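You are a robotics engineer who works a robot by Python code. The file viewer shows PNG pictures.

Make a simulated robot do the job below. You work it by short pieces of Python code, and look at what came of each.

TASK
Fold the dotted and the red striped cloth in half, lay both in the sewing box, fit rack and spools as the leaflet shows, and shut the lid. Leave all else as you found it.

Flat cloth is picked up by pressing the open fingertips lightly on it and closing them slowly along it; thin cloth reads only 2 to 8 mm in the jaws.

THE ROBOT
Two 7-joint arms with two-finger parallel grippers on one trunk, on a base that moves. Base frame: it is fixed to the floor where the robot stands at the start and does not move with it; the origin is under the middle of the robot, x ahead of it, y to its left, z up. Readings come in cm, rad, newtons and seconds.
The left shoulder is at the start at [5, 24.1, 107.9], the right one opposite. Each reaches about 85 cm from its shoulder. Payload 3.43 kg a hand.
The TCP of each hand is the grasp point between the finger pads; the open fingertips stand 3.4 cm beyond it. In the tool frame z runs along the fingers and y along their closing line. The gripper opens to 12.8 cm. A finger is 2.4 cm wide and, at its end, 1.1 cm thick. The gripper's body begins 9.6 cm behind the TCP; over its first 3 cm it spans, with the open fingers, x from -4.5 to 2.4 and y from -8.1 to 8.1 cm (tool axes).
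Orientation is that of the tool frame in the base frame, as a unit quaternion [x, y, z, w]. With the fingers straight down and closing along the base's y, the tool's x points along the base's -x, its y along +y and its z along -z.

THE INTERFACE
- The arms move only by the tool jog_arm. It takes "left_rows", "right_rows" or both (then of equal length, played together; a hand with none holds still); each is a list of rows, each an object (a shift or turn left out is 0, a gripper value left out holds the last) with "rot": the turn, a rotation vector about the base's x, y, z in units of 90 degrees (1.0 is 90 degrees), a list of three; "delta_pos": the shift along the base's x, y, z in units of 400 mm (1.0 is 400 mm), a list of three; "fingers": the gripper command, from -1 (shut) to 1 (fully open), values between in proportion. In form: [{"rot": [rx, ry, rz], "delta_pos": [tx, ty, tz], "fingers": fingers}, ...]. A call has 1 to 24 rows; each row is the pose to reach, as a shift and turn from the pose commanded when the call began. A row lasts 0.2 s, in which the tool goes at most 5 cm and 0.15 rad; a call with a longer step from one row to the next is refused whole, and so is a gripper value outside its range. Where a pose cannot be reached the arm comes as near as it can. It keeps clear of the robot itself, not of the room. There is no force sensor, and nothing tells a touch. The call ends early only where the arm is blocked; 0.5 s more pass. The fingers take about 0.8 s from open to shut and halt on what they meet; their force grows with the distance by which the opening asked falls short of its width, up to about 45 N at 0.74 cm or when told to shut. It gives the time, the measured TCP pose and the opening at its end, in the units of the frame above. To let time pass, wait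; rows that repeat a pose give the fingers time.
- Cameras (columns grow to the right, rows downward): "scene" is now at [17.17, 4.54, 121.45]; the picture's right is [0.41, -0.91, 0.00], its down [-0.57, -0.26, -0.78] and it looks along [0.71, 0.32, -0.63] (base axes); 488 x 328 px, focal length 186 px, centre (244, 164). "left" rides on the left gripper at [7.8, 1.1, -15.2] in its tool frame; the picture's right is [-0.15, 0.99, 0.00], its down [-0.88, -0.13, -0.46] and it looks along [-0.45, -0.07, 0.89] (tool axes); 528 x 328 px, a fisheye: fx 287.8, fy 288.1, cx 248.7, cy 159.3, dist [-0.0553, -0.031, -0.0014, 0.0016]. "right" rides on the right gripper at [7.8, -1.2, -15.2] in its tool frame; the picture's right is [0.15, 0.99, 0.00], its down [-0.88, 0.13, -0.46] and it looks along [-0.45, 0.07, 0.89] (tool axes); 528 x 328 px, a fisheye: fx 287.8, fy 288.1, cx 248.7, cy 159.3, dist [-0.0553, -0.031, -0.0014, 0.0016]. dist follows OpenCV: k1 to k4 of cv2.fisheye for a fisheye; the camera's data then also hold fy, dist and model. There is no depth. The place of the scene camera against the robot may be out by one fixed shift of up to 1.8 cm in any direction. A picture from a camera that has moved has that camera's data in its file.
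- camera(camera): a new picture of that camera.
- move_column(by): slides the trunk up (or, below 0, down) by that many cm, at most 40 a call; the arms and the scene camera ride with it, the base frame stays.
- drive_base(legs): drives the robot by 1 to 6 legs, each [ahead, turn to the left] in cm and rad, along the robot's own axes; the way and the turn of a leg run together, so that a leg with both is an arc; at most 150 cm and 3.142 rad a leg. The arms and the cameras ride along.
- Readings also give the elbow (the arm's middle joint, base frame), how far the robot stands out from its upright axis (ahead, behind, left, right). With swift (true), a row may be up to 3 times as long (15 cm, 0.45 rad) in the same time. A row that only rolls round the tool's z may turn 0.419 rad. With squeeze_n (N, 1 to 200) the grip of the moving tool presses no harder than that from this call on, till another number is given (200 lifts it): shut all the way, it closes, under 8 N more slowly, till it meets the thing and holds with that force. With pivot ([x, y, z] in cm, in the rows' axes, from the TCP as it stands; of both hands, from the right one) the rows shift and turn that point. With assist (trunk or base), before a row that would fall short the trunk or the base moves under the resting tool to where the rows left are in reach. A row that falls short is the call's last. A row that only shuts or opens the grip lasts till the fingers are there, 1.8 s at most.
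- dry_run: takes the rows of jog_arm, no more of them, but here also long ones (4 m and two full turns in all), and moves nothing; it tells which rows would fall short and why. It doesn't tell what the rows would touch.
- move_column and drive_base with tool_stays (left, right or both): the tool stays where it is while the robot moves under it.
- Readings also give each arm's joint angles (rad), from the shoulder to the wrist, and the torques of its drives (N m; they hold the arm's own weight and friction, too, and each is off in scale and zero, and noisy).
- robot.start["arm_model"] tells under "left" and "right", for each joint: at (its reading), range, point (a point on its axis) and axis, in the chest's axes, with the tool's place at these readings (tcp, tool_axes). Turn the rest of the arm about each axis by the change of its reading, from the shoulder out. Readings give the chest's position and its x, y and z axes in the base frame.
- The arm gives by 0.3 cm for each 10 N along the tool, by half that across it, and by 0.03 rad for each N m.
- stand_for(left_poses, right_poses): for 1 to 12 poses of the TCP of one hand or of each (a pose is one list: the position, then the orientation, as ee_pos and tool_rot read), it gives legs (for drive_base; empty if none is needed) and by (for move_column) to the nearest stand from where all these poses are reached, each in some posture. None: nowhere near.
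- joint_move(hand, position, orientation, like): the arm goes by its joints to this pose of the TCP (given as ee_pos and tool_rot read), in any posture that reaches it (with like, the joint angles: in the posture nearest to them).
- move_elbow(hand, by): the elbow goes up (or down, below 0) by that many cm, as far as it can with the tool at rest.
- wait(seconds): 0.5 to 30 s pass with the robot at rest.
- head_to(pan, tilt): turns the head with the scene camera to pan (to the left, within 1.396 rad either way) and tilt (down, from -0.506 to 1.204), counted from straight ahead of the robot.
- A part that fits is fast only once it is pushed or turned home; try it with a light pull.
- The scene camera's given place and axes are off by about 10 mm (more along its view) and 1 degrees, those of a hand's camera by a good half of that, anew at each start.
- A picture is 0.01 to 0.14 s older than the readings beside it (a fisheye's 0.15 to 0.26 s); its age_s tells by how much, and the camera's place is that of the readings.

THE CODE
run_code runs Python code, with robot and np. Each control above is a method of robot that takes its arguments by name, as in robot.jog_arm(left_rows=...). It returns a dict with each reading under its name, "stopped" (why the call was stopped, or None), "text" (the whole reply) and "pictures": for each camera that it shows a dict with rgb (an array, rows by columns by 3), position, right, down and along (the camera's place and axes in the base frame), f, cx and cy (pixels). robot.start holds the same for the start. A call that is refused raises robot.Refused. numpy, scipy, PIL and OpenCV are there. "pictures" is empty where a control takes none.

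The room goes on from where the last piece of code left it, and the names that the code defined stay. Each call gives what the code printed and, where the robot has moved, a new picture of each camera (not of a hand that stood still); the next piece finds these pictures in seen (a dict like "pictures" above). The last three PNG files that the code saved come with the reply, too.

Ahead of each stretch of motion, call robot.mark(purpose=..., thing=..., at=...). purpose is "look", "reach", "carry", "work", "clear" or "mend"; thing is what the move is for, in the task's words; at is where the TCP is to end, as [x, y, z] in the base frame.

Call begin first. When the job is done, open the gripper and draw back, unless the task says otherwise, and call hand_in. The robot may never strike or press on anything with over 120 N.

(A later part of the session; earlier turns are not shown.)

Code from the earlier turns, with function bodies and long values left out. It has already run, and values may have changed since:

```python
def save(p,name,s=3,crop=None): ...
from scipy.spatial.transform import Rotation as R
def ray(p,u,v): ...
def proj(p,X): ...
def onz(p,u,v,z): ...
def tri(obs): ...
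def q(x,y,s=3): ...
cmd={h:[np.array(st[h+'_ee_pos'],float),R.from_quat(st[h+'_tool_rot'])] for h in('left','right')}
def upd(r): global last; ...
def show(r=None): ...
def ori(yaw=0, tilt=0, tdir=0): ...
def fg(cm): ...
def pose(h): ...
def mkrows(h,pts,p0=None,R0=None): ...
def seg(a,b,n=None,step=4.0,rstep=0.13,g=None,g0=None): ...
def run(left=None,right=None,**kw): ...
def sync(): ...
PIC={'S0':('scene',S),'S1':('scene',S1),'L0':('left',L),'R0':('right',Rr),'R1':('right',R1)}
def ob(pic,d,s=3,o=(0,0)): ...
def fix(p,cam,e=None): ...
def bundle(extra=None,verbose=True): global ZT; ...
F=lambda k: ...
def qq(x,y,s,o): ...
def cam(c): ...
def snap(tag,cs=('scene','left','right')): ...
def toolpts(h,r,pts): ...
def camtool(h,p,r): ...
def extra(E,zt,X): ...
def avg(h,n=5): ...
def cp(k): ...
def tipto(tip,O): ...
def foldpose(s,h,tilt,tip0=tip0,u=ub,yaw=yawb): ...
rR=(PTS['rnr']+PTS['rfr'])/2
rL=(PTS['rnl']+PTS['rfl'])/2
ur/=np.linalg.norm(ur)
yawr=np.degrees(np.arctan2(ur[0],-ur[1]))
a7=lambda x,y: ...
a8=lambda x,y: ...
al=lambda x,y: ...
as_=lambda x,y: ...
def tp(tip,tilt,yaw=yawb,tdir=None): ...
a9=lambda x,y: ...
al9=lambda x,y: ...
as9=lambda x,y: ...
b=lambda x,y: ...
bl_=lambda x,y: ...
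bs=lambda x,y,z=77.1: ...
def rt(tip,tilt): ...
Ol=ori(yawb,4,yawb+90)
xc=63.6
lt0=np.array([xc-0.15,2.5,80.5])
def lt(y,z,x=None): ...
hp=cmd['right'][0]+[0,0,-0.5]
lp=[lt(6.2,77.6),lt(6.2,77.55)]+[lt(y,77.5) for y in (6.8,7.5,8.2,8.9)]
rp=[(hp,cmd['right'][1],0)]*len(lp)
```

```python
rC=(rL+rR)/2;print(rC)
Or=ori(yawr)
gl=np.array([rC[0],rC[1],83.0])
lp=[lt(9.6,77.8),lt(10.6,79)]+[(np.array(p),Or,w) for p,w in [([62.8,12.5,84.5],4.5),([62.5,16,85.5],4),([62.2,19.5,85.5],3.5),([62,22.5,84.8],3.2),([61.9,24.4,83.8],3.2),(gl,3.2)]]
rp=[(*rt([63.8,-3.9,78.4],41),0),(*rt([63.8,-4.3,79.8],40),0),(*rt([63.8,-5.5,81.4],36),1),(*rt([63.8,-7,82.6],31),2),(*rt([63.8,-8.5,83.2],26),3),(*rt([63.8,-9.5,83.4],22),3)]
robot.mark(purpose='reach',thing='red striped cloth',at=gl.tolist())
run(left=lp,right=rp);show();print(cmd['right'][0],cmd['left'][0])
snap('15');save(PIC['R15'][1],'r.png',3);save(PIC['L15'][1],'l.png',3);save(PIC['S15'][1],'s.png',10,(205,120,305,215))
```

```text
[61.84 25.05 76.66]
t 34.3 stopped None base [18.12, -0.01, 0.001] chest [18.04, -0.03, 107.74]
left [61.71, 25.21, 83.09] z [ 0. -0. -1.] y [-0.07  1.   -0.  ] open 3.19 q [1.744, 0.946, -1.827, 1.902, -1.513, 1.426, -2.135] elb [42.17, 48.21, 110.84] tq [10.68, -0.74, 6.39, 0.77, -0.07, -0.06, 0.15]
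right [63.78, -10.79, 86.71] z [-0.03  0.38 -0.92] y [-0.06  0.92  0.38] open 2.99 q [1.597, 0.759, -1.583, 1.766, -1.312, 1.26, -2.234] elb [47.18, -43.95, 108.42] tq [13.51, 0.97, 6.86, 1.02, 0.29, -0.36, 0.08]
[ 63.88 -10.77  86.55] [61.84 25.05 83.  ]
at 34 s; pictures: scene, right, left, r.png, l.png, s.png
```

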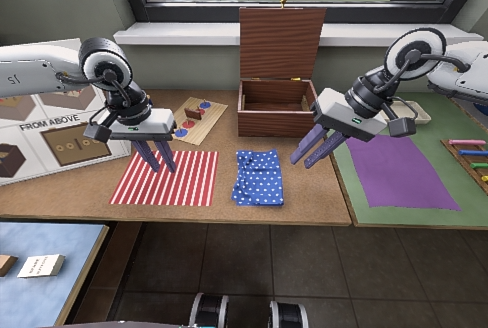

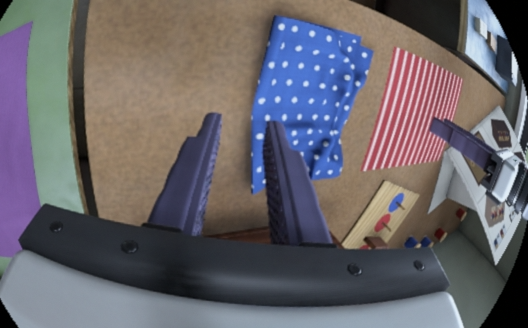

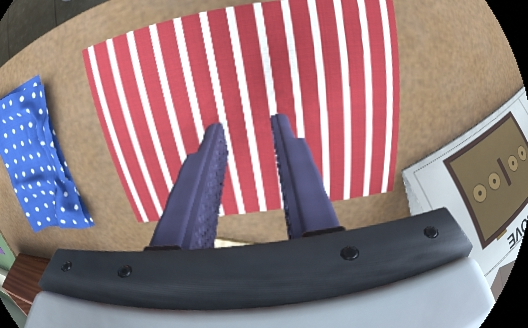

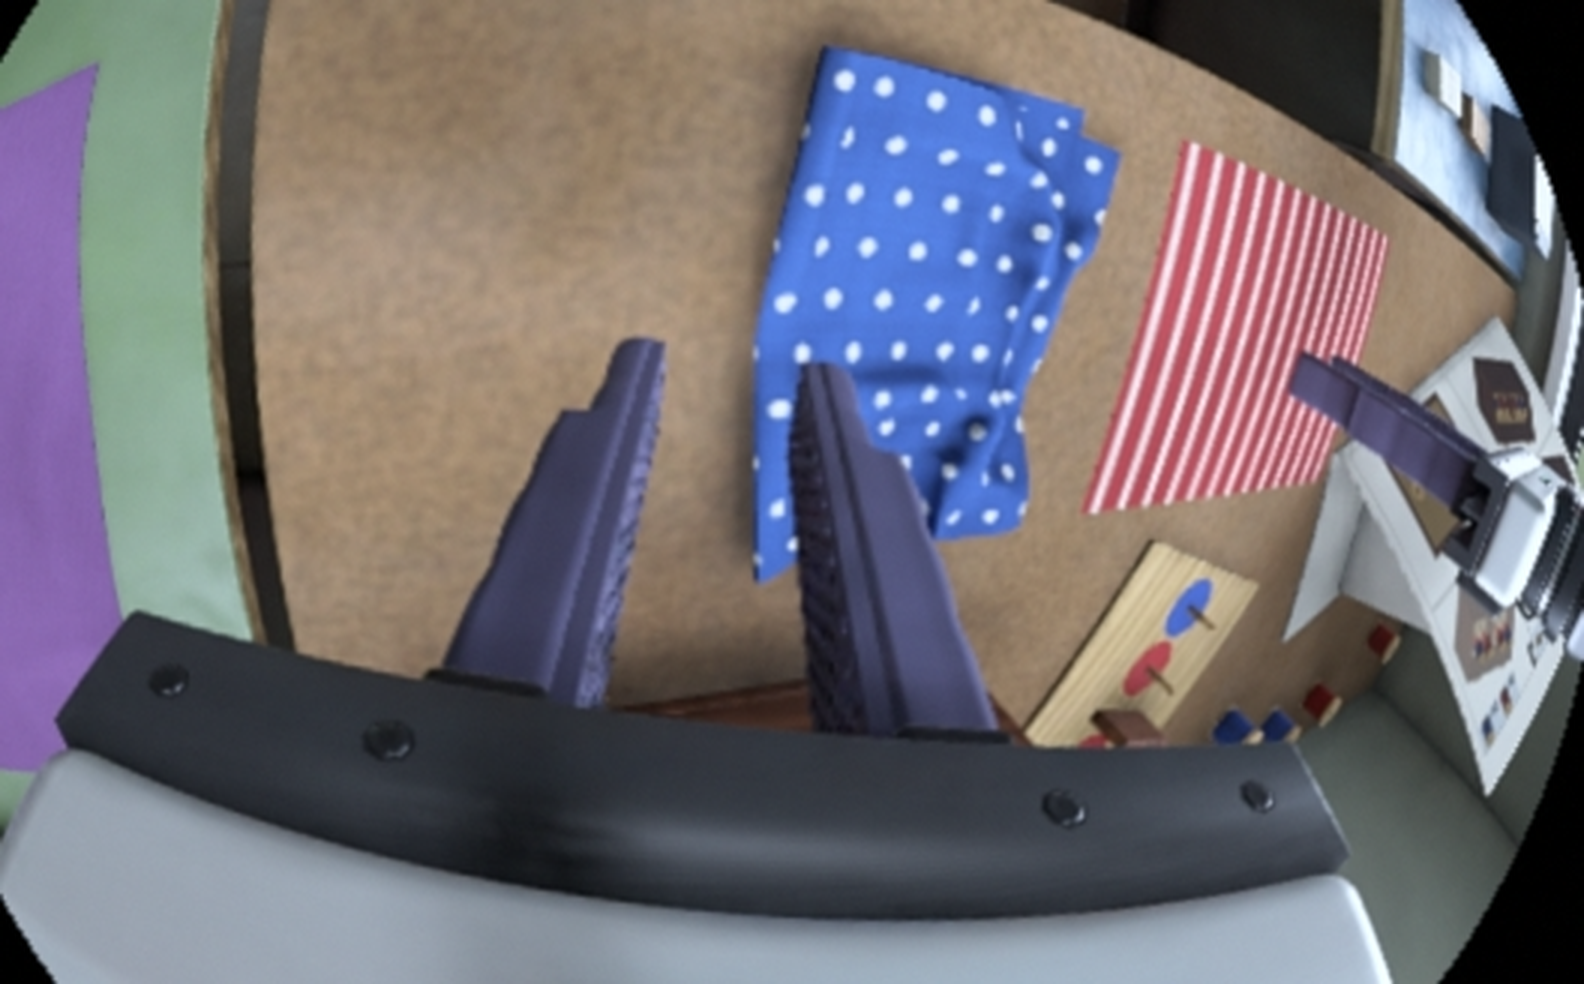

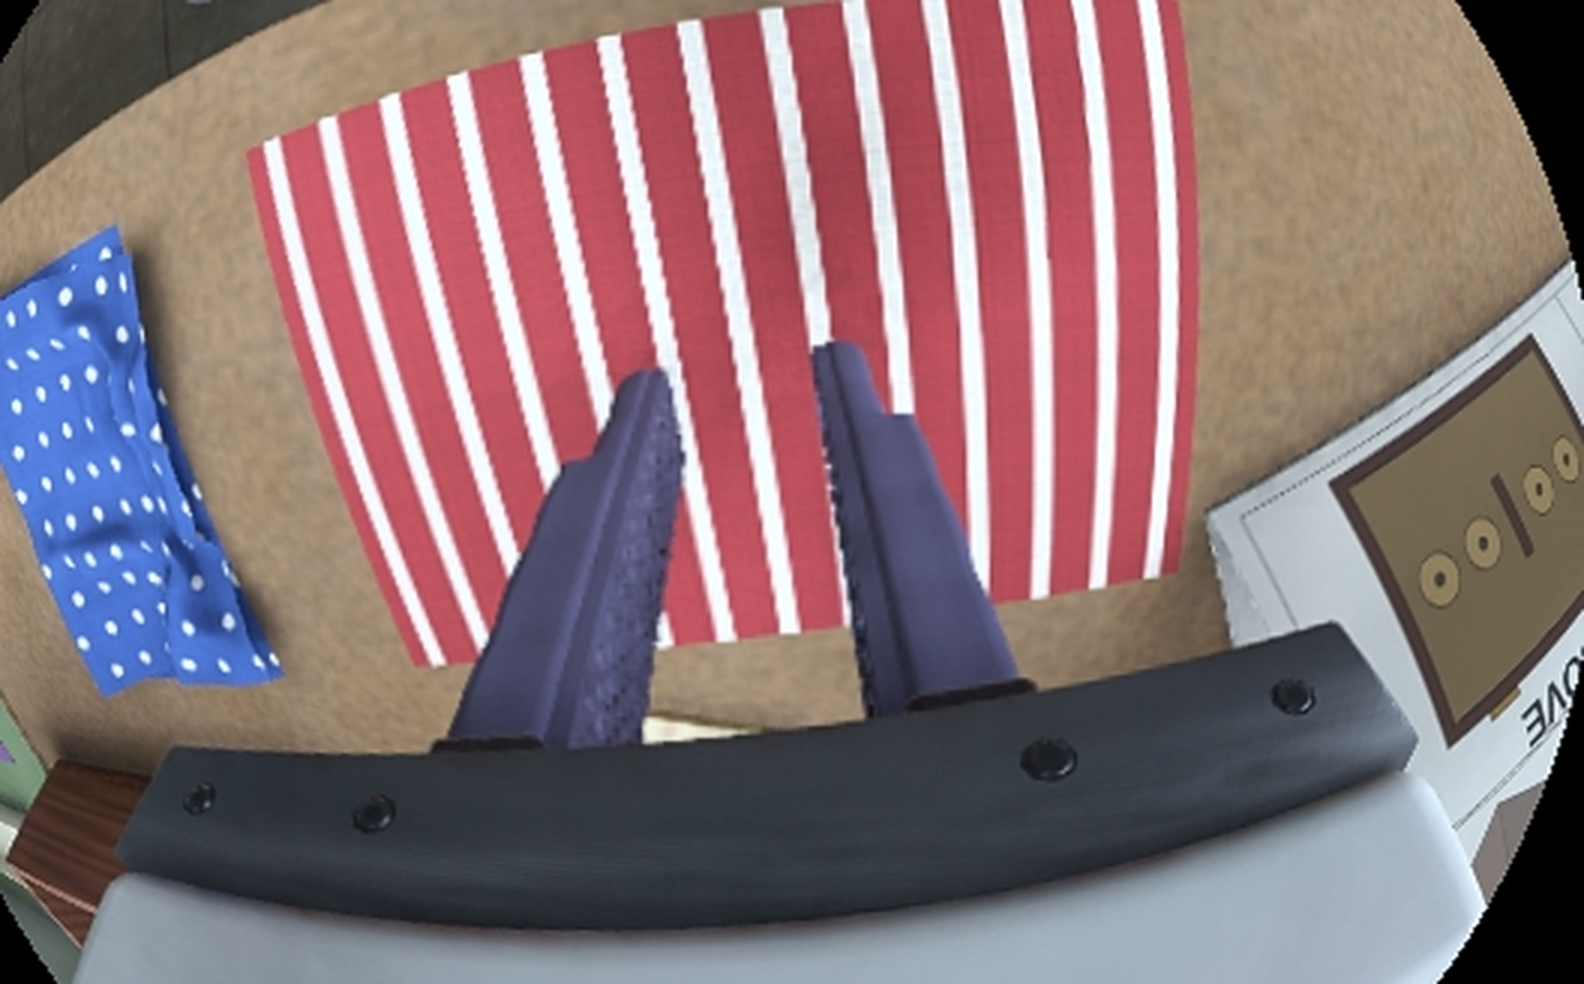

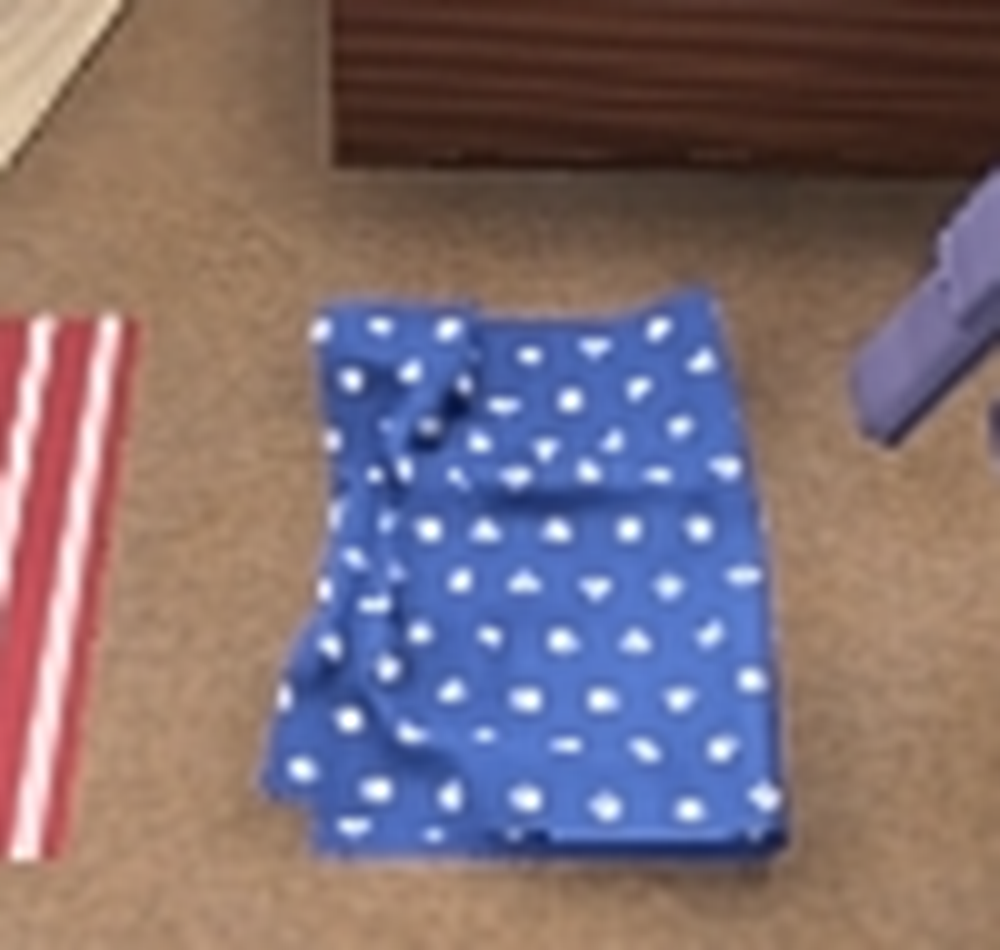

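```python
l15=F('L15')
cs=[onz(l15,*q(x,y),76.7) for x,y in[(689,20),(740,360),(790,632)]];print(cs)
print([onz(l15,*q(x,y),76.7) for x,y in[(246,152),(413,666),(1176,574)]])
mid=(cs[0]+cs[2])/2;print(mid, (mid-pose('left')[0]))
```

```text
[array([52.84, 24.81, 76.7 ]), array([61.79, 25.23, 76.7 ]), array([70.67, 25.95, 76.7 ])]
[array([53.75, 11.92, 76.7 ]), array([71.49, 13.03, 76.7 ]), array([69.95, 38.83, 76.7 ])]
[61.75 25.38 76.7 ] [ 0.04  0.17 -6.39]
at 34 s; pictures: none, as the robot has not moved
```

```python
gl=np.array([61.87,25.17,80.15])
robot.mark(purpose='work',thing='red striped cloth',at=gl.tolist())
lp=[(gl+[0,0,1.5],Or,3.2),(gl+[0,0,.5],Or,3.2),(gl,Or,3.2),(gl,Or,3.2)]+[(gl,Or,w) for w in (2.75,2.3,1.85,1.4,0.95,0.5,0)]
run(left=lp);show();print(cmd['left'][0])
snap('16');save(PIC['R16'][1],'r.png',6,(340,30,528,200));save(PIC['L16'][1],'l.png',3);save(PIC['S16'][1],'s.png',10,(100,120,225,215))
```

```text
t 37.8 stopped None base [18.12, -0.01, 0.001] chest [18.0, 0.07, 107.71]
left [61.89, 25.24, 80.51] z [ 0. -0. -1.] y [-0.06  1.   -0.  ] open 0.14 q [1.735, 0.93, -1.894, 1.888, -1.538, 1.356, -2.142] elb [42.7, 47.76, 110.41] tq [8.55, -0.42, 3.94, 0.51, 0.07, -0.26, 0.06]
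right [63.76, -10.79, 86.73] z [-0.03  0.38 -0.92] y [-0.06  0.92  0.38] open 2.99 q [1.609, 0.759, -1.593, 1.766, -1.304, 1.257, -2.236] elb [46.76, -44.14, 108.44] tq [13.69, 0.54, 6.76, 0.72, 0.31, -0.31, 0.1]
[61.87 25.17 80.15]
at 38 s; pictures: scene, left, r.png, l.png, s.png
```

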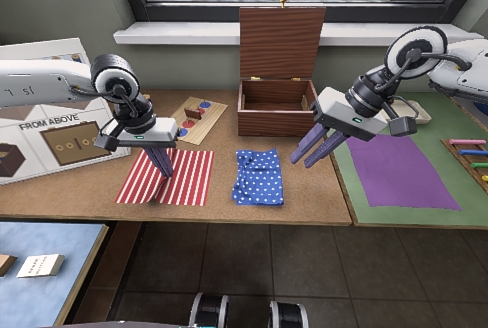

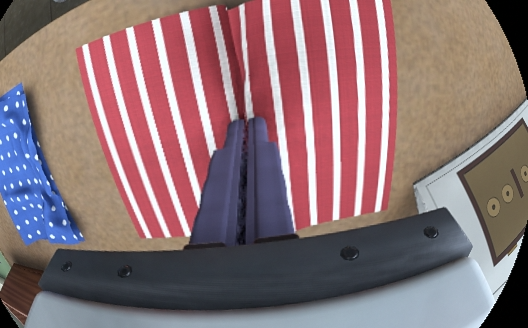

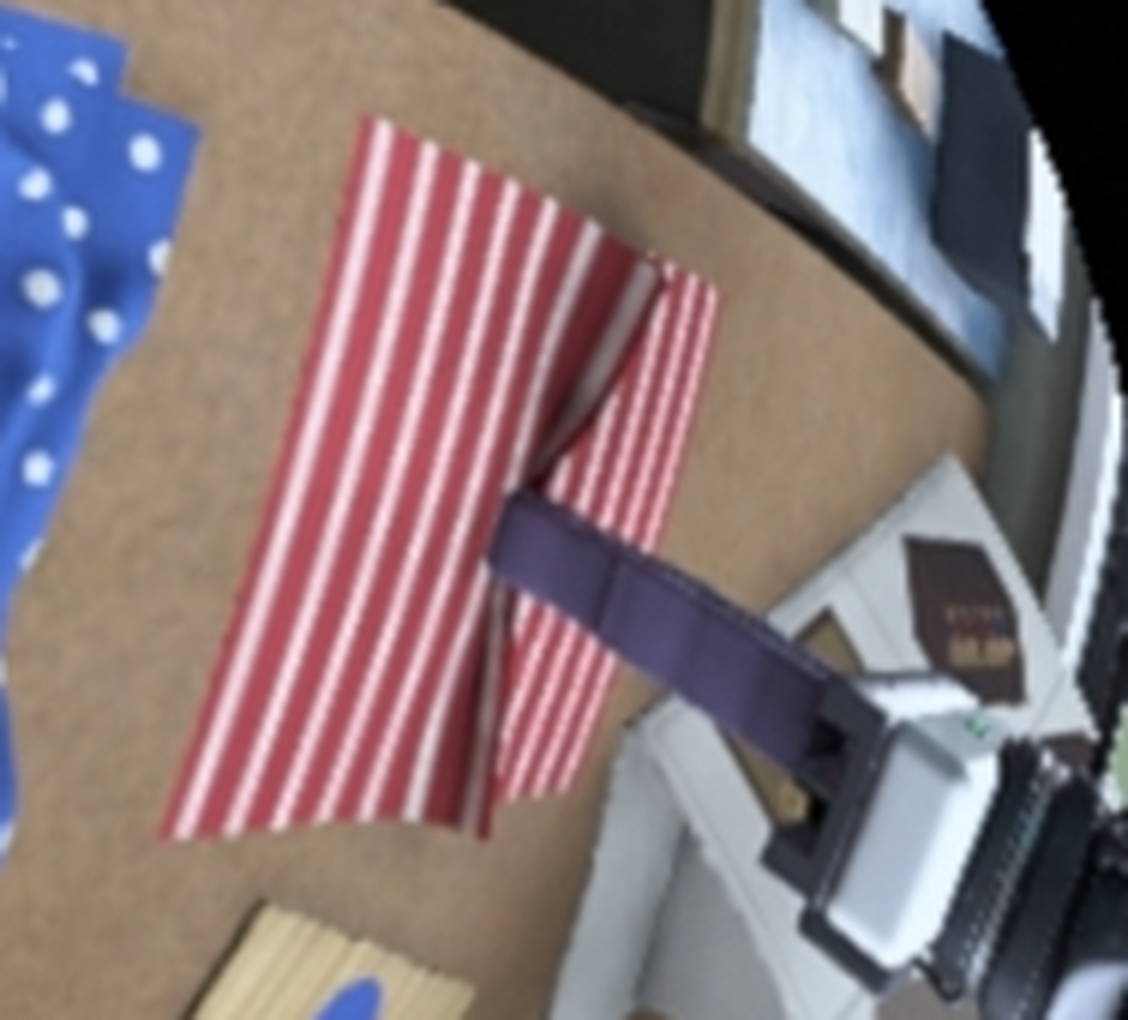

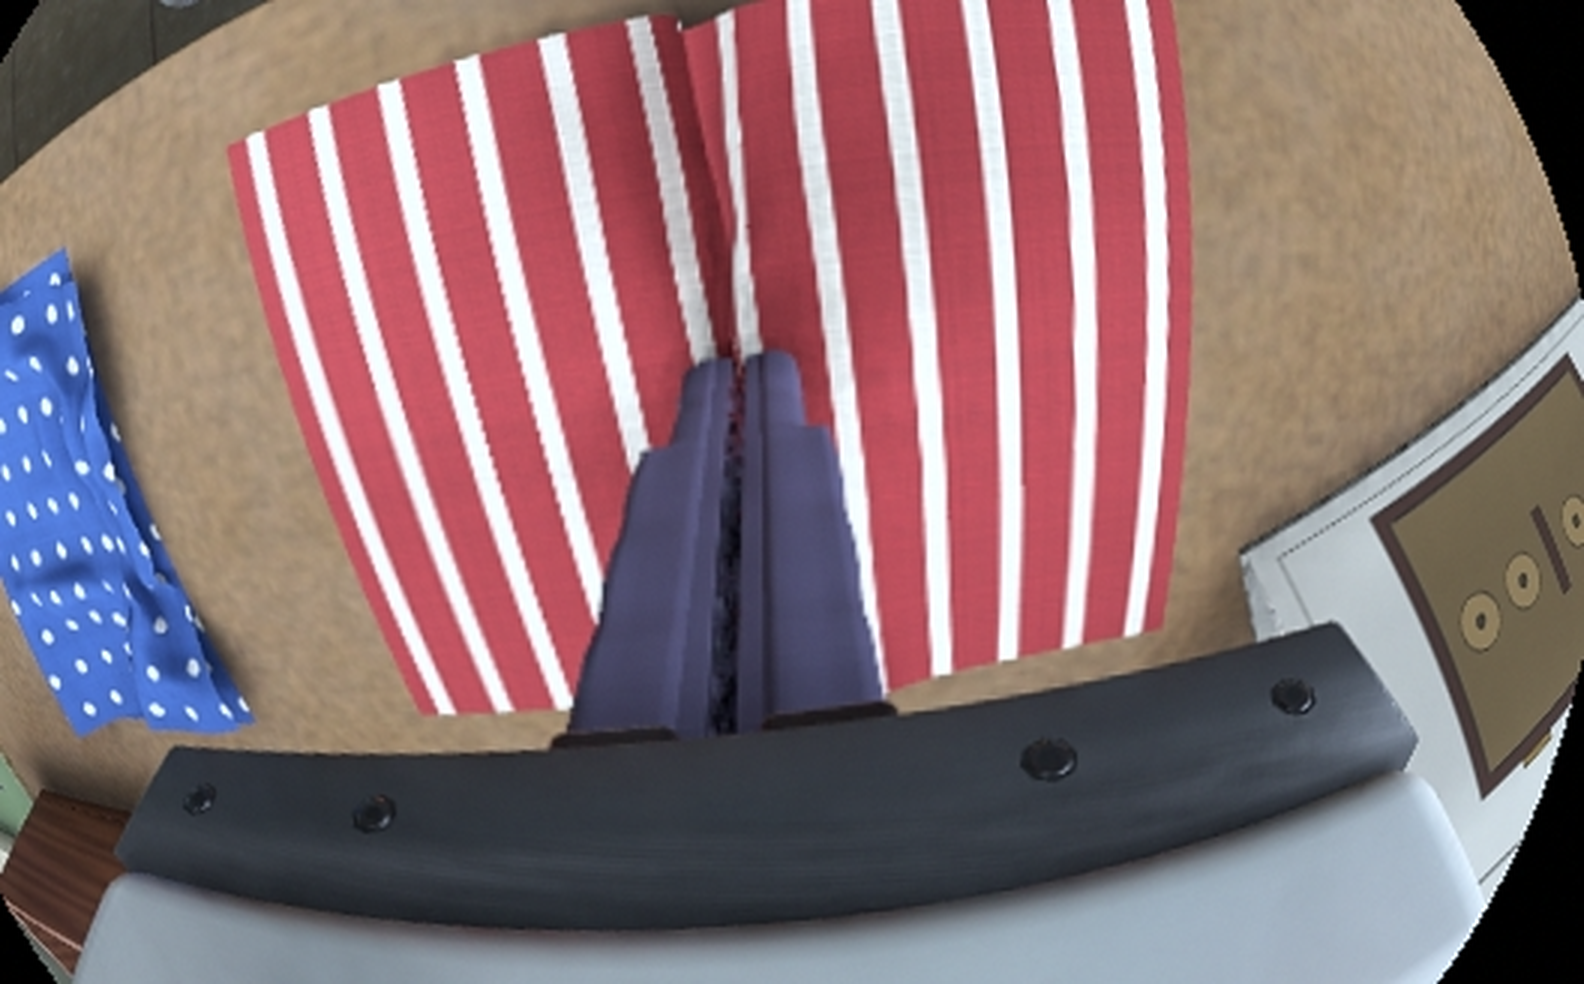

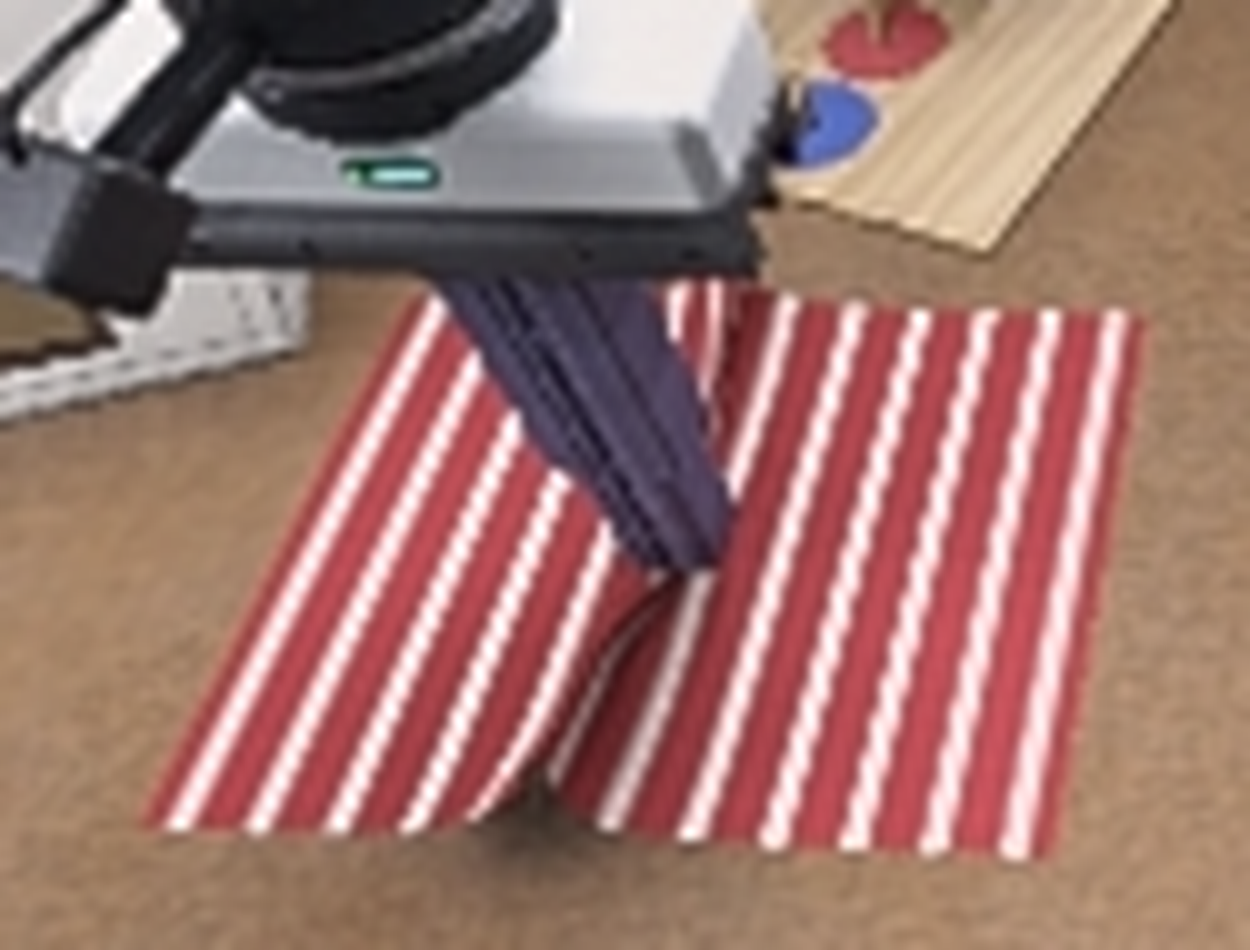

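```python
def lq(s,h,tilt=0):
    O=ori(yawr,tilt,yawr+90)  # fingers lean toward +y
    return (tipto(np.array([61.87,25.17,77.1])-ur*s+[0,0,h],O),O,0)
lp=[lq(0,1),lq(0.2,3),lq(0.8,5.5),lq(1.8,8),lq(3,10.3),lq(4.2,12),lq(5,13)]
robot.mark(purpose='work',thing='red striped cloth',at=lp[-1][0].tolist())
run(left=lp);show();print(cmd['left'][0])
snap('17');save(PIC['R17'][1],'r.png',6,(340,30,528,200));save(PIC['L17'][1],'l.png',3);save(PIC['S17'][1],'s.png',8,(70,100,225,215))
```

```text
t 39.8 stopped None base [18.12, -0.01, 0.001] chest [18.04, 0.09, 107.71]
left [61.51, 30.2, 93.67] z [-0. -0. -1.] y [-0.06  1.   -0.  ] open 0.14 q [1.944, 1.052, -1.738, 1.84, -1.349, 1.674, -2.295] elb [38.98, 49.86, 113.88] tq [10.19, -1.08, 6.0, -0.45, -0.14, -0.07, 0.16]
right [63.79, -10.78, 86.71] z [-0.03  0.38 -0.92] y [-0.06  0.92  0.38] open 2.99 q [1.609, 0.759, -1.593, 1.766, -1.304, 1.257, -2.236] elb [46.76, -44.14, 108.44] tq [13.92, 0.43, 6.81, 0.68, 0.27, -0.29, 0.1]
[61.55 30.16 93.5 ]
at 41 s; pictures: scene, left, r.png, l.png, s.png
```

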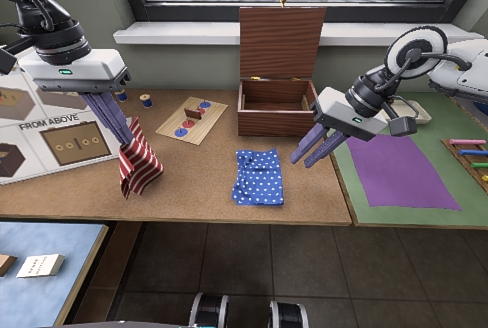

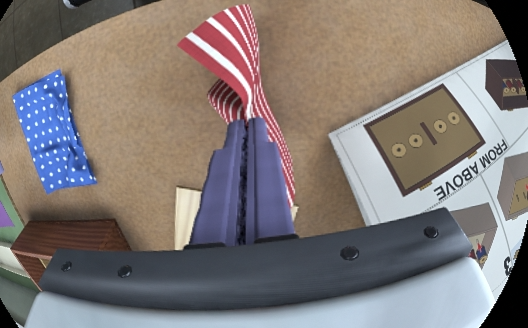

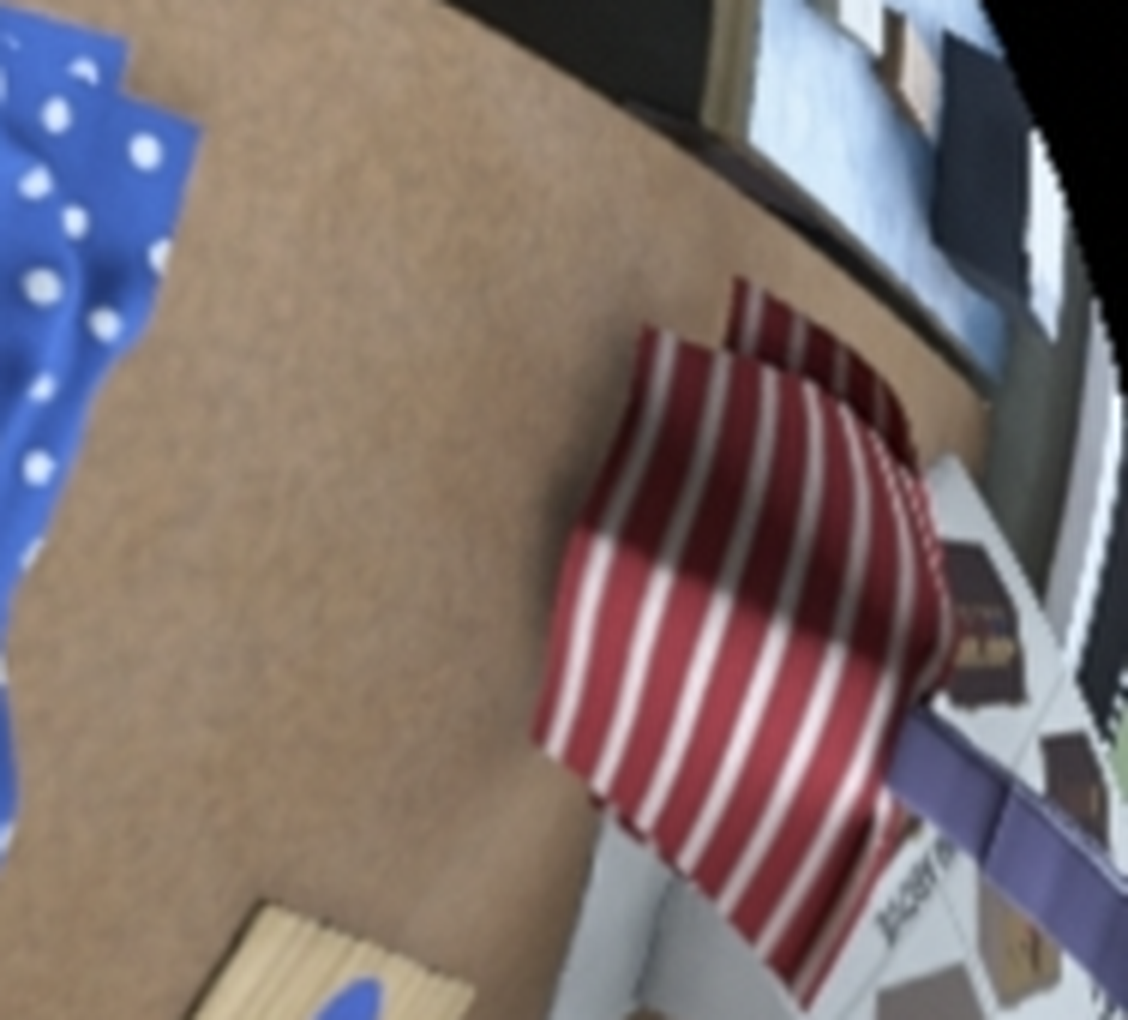

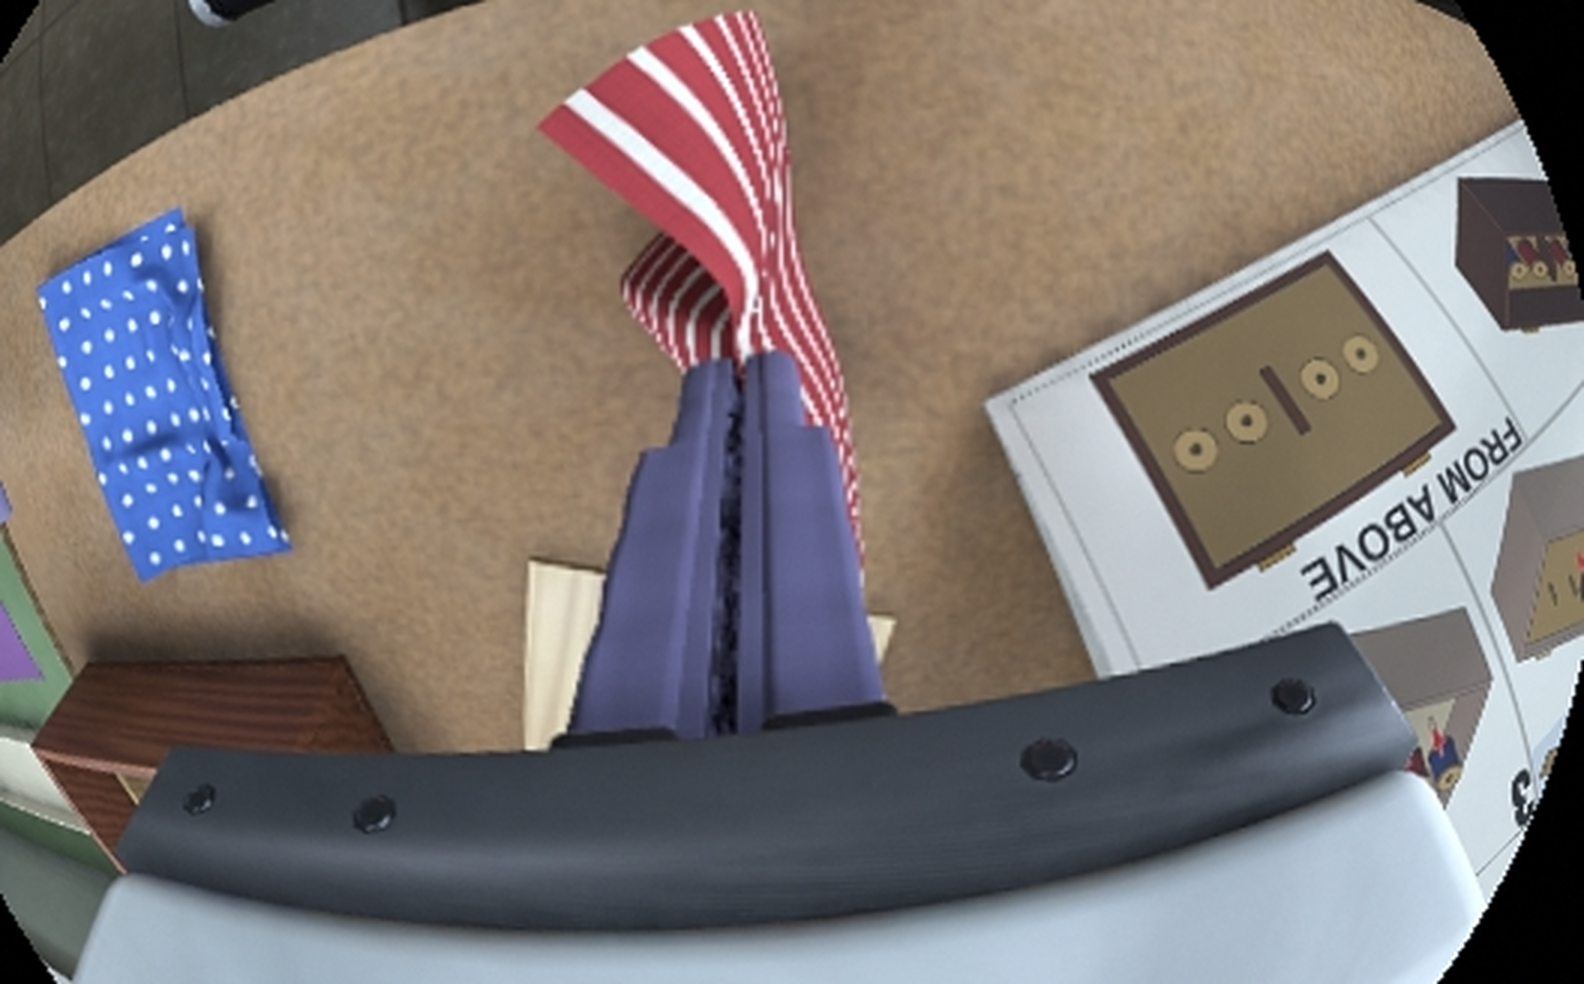

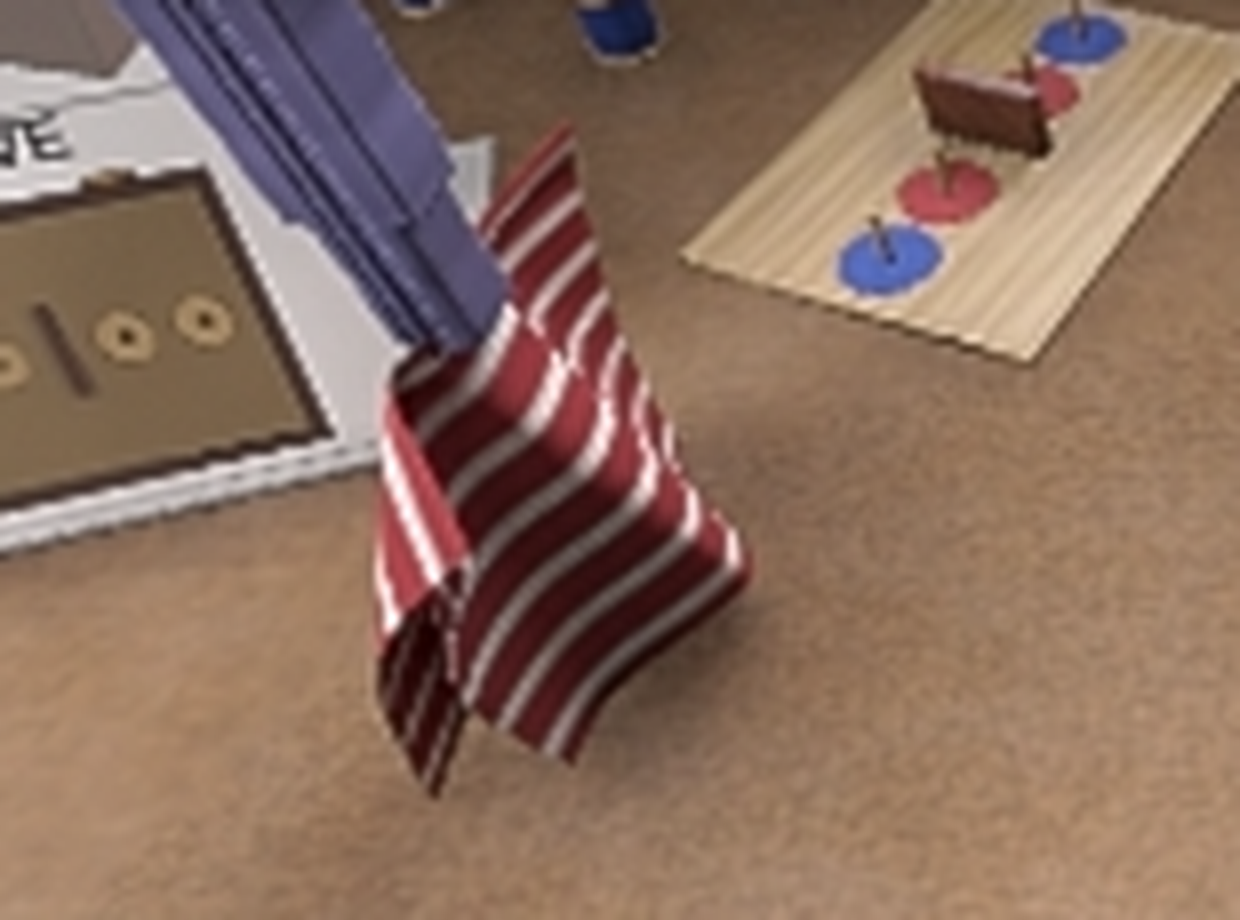

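```python
lp=[lq(*a) for a in [(5.3,13,7),(5.2,12.9,14),(4.6,12.5,21),(3.6,11.8,28),(2.2,10.8,34),(0.6,9.5,39),(-1.1,8,43),(-2.8,6.4,45),(-4.4,4.8,45),(-5.7,3.3,45),(-6.6,2.2,45)]]
rp=seg(cmd['right'],rt([64,-15.5,84.5],15),n=6,g=3)
d=robot.dry_run(left_rows=mkrows('left',lp),right_rows=mkrows('right',rp+[rp[-1]]*5));print(d['text'])
if 'every row' in d['text']:
    robot.mark(purpose='work',thing='red striped cloth',at=lp[-1][0].tolist())
    run(left=lp,right=rp);show();print(cmd['left'][0])
    snap('18');save(PIC['R18'][1],'r.png',6,(340,30,528,200));save(PIC['L18'][1],'l.png',3);save(PIC['S18'][1],'s.png',8,(100,110,255,215))
```

```text
every row is in reach
t 47.4 stopped None base [18.12, -0.01, 0.001] chest [17.95, 0.04, 107.56]
left [62.43, 16.28, 81.68] z [-0.04  0.71 -0.71] y [-0.04  0.7   0.71] open 0.14 q [1.791, 0.044, -2.168, 1.456, -1.426, 1.799, -1.792] elb [53.56, 23.65, 113.08] tq [13.74, 1.78, 4.87, -1.01, -0.31, 0.57, 0.13]
right [64.2, -16.41, 87.96] z [-0.02  0.27 -0.96] y [-0.06  0.96  0.27] open 2.99 q [1.67, 0.831, -1.604, 1.766, -1.318, 1.393, -2.283] elb [45.09, -45.76, 109.96] tq [12.87, 0.45, 6.66, 0.42, 0.26, -0.25, 0.07]
[62.45 16.18 81.7 ]
at 49 s; pictures: scene, right, left, r.png, l.png, s.png
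```

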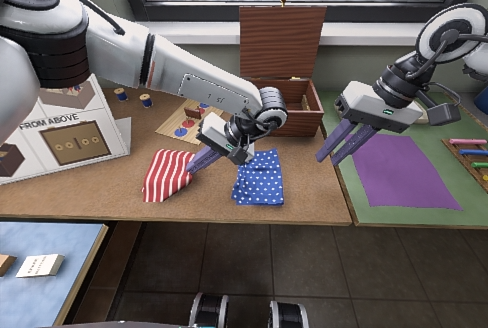

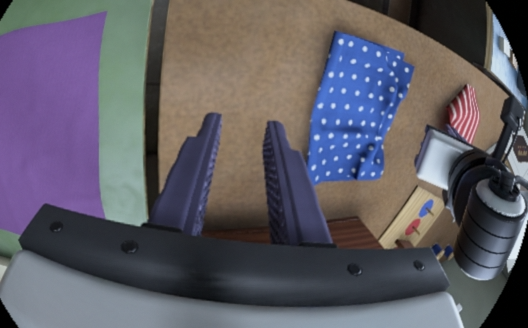

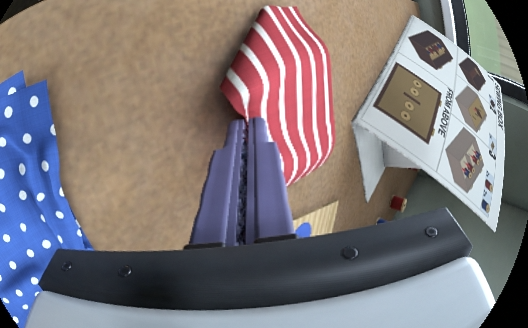

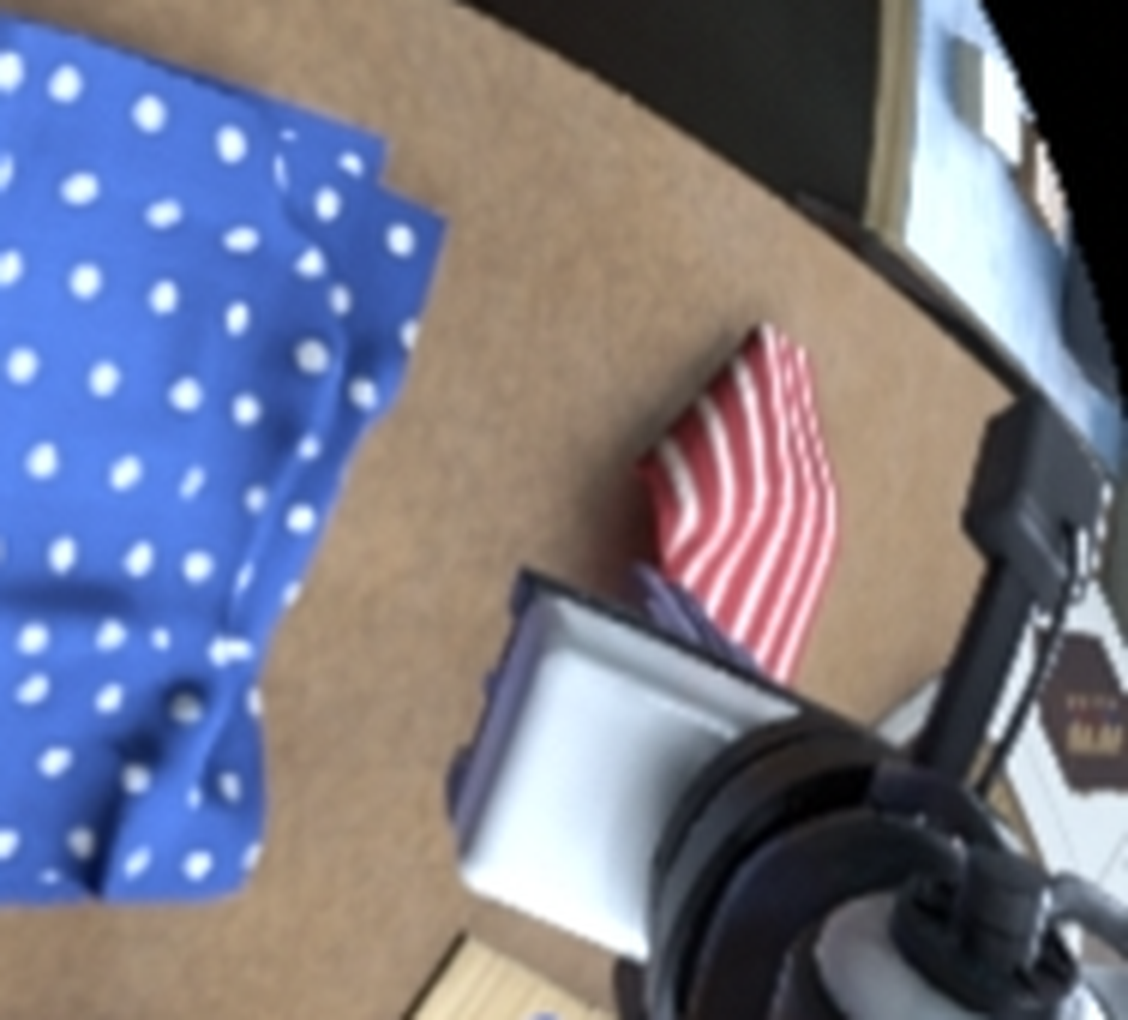

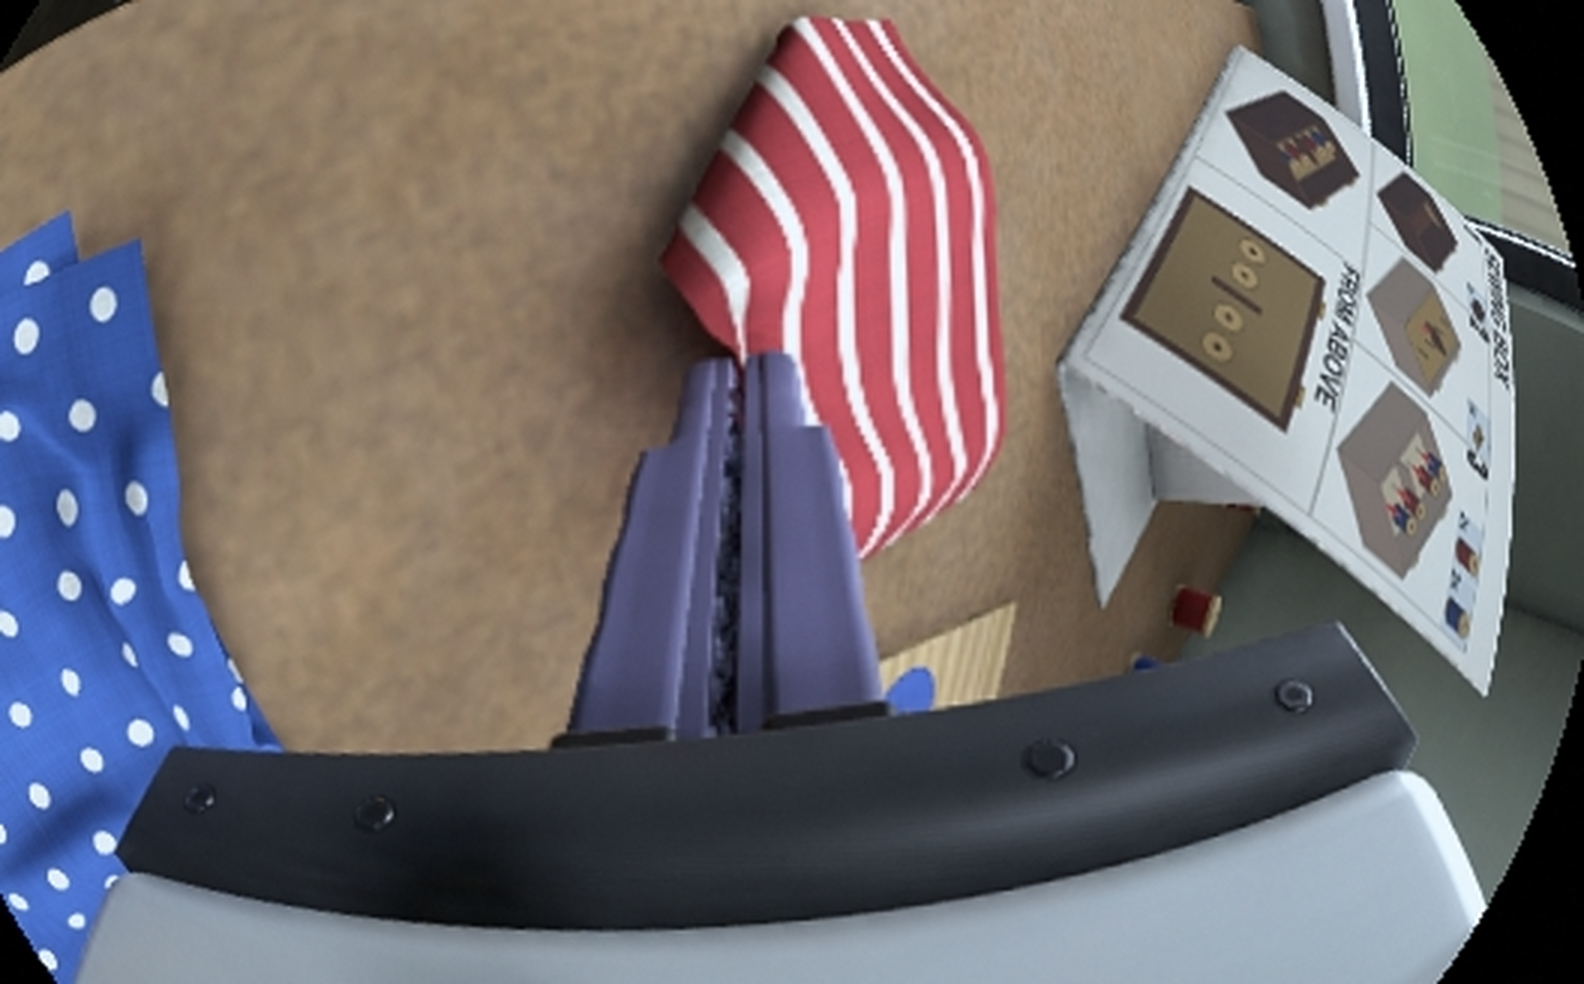

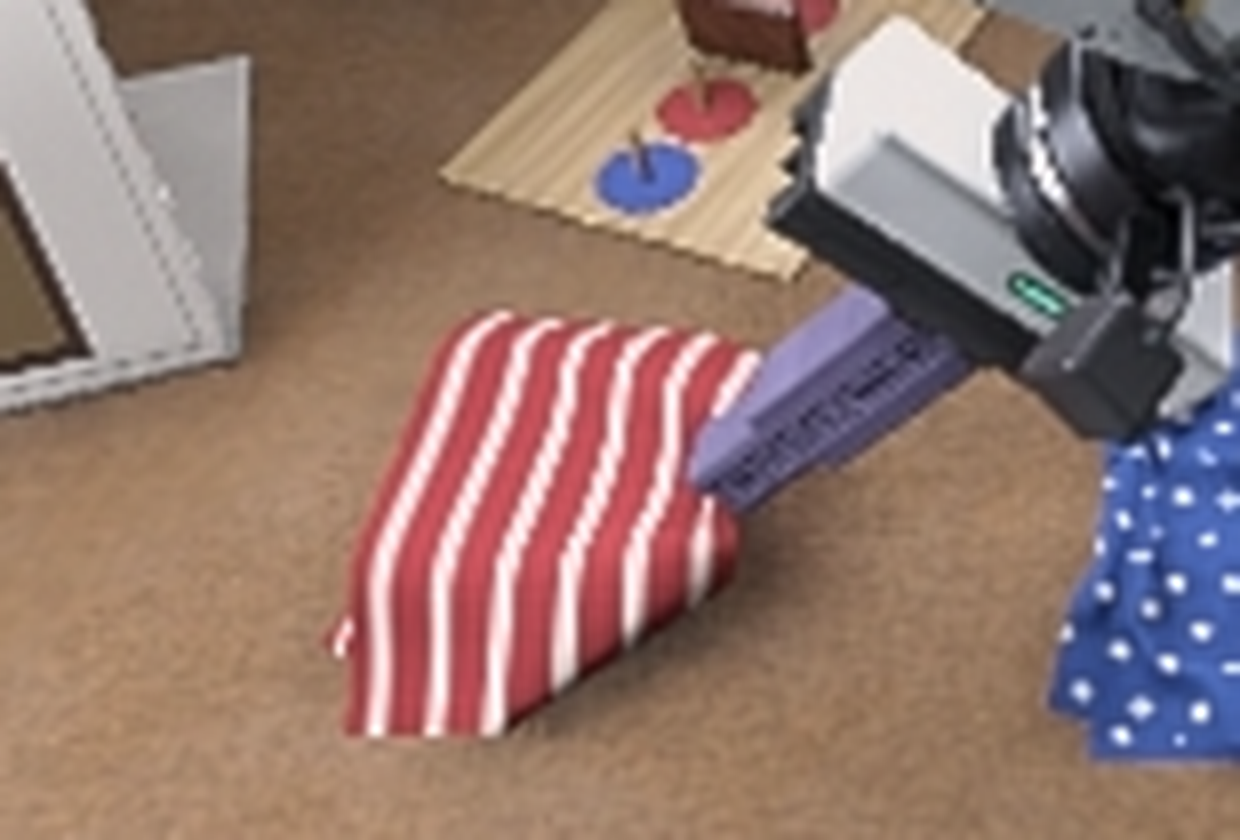

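```python
lp=[lq(*a) for a in [(-6.4,3.8,39),(-6,5.8,32),(-6,7.8,25),(-6.3,9.8,18),(-6.9,11.5,11),(-7.6,12.7,5),(-8,13.3,0)]]
robot.mark(purpose='mend',thing='red striped cloth',at=lp[-1][0].tolist())
run(left=lp);show();print(cmd['left'][0])
snap('19');save(PIC['R19'][1],'r.png',6,(340,30,528,200));save(PIC['L19'][1],'l.png',3);save(PIC['S19'][1],'s.png',8,(120,100,275,215))
```

```text
t 51.6 stopped None base [18.12, -0.01, 0.001] chest [17.92, 0.13, 107.59]
left [62.38, 17.24, 93.85] z [-0.  0. -1.] y [-0.06  1.    0.  ] open 0.14 q [2.019, 0.693, -1.834, 1.798, -1.23, 1.529, -2.023] elb [45.92, 42.47, 117.94] tq [11.31, -0.42, 5.89, -0.96, -0.08, -0.18, 0.12]
right [64.2, -16.42, 87.96] z [-0.02  0.27 -0.96] y [-0.06  0.96  0.27] open 2.99 q [1.669, 0.831, -1.604, 1.766, -1.319, 1.391, -2.283] elb [45.09, -45.76, 109.96] tq [13.35, -0.16, 6.72, 0.43, 0.22, -0.22, 0.1]
[62.38 17.19 93.8 ]
at 52 s; pictures: scene, left, r.png, l.png, s.png
```

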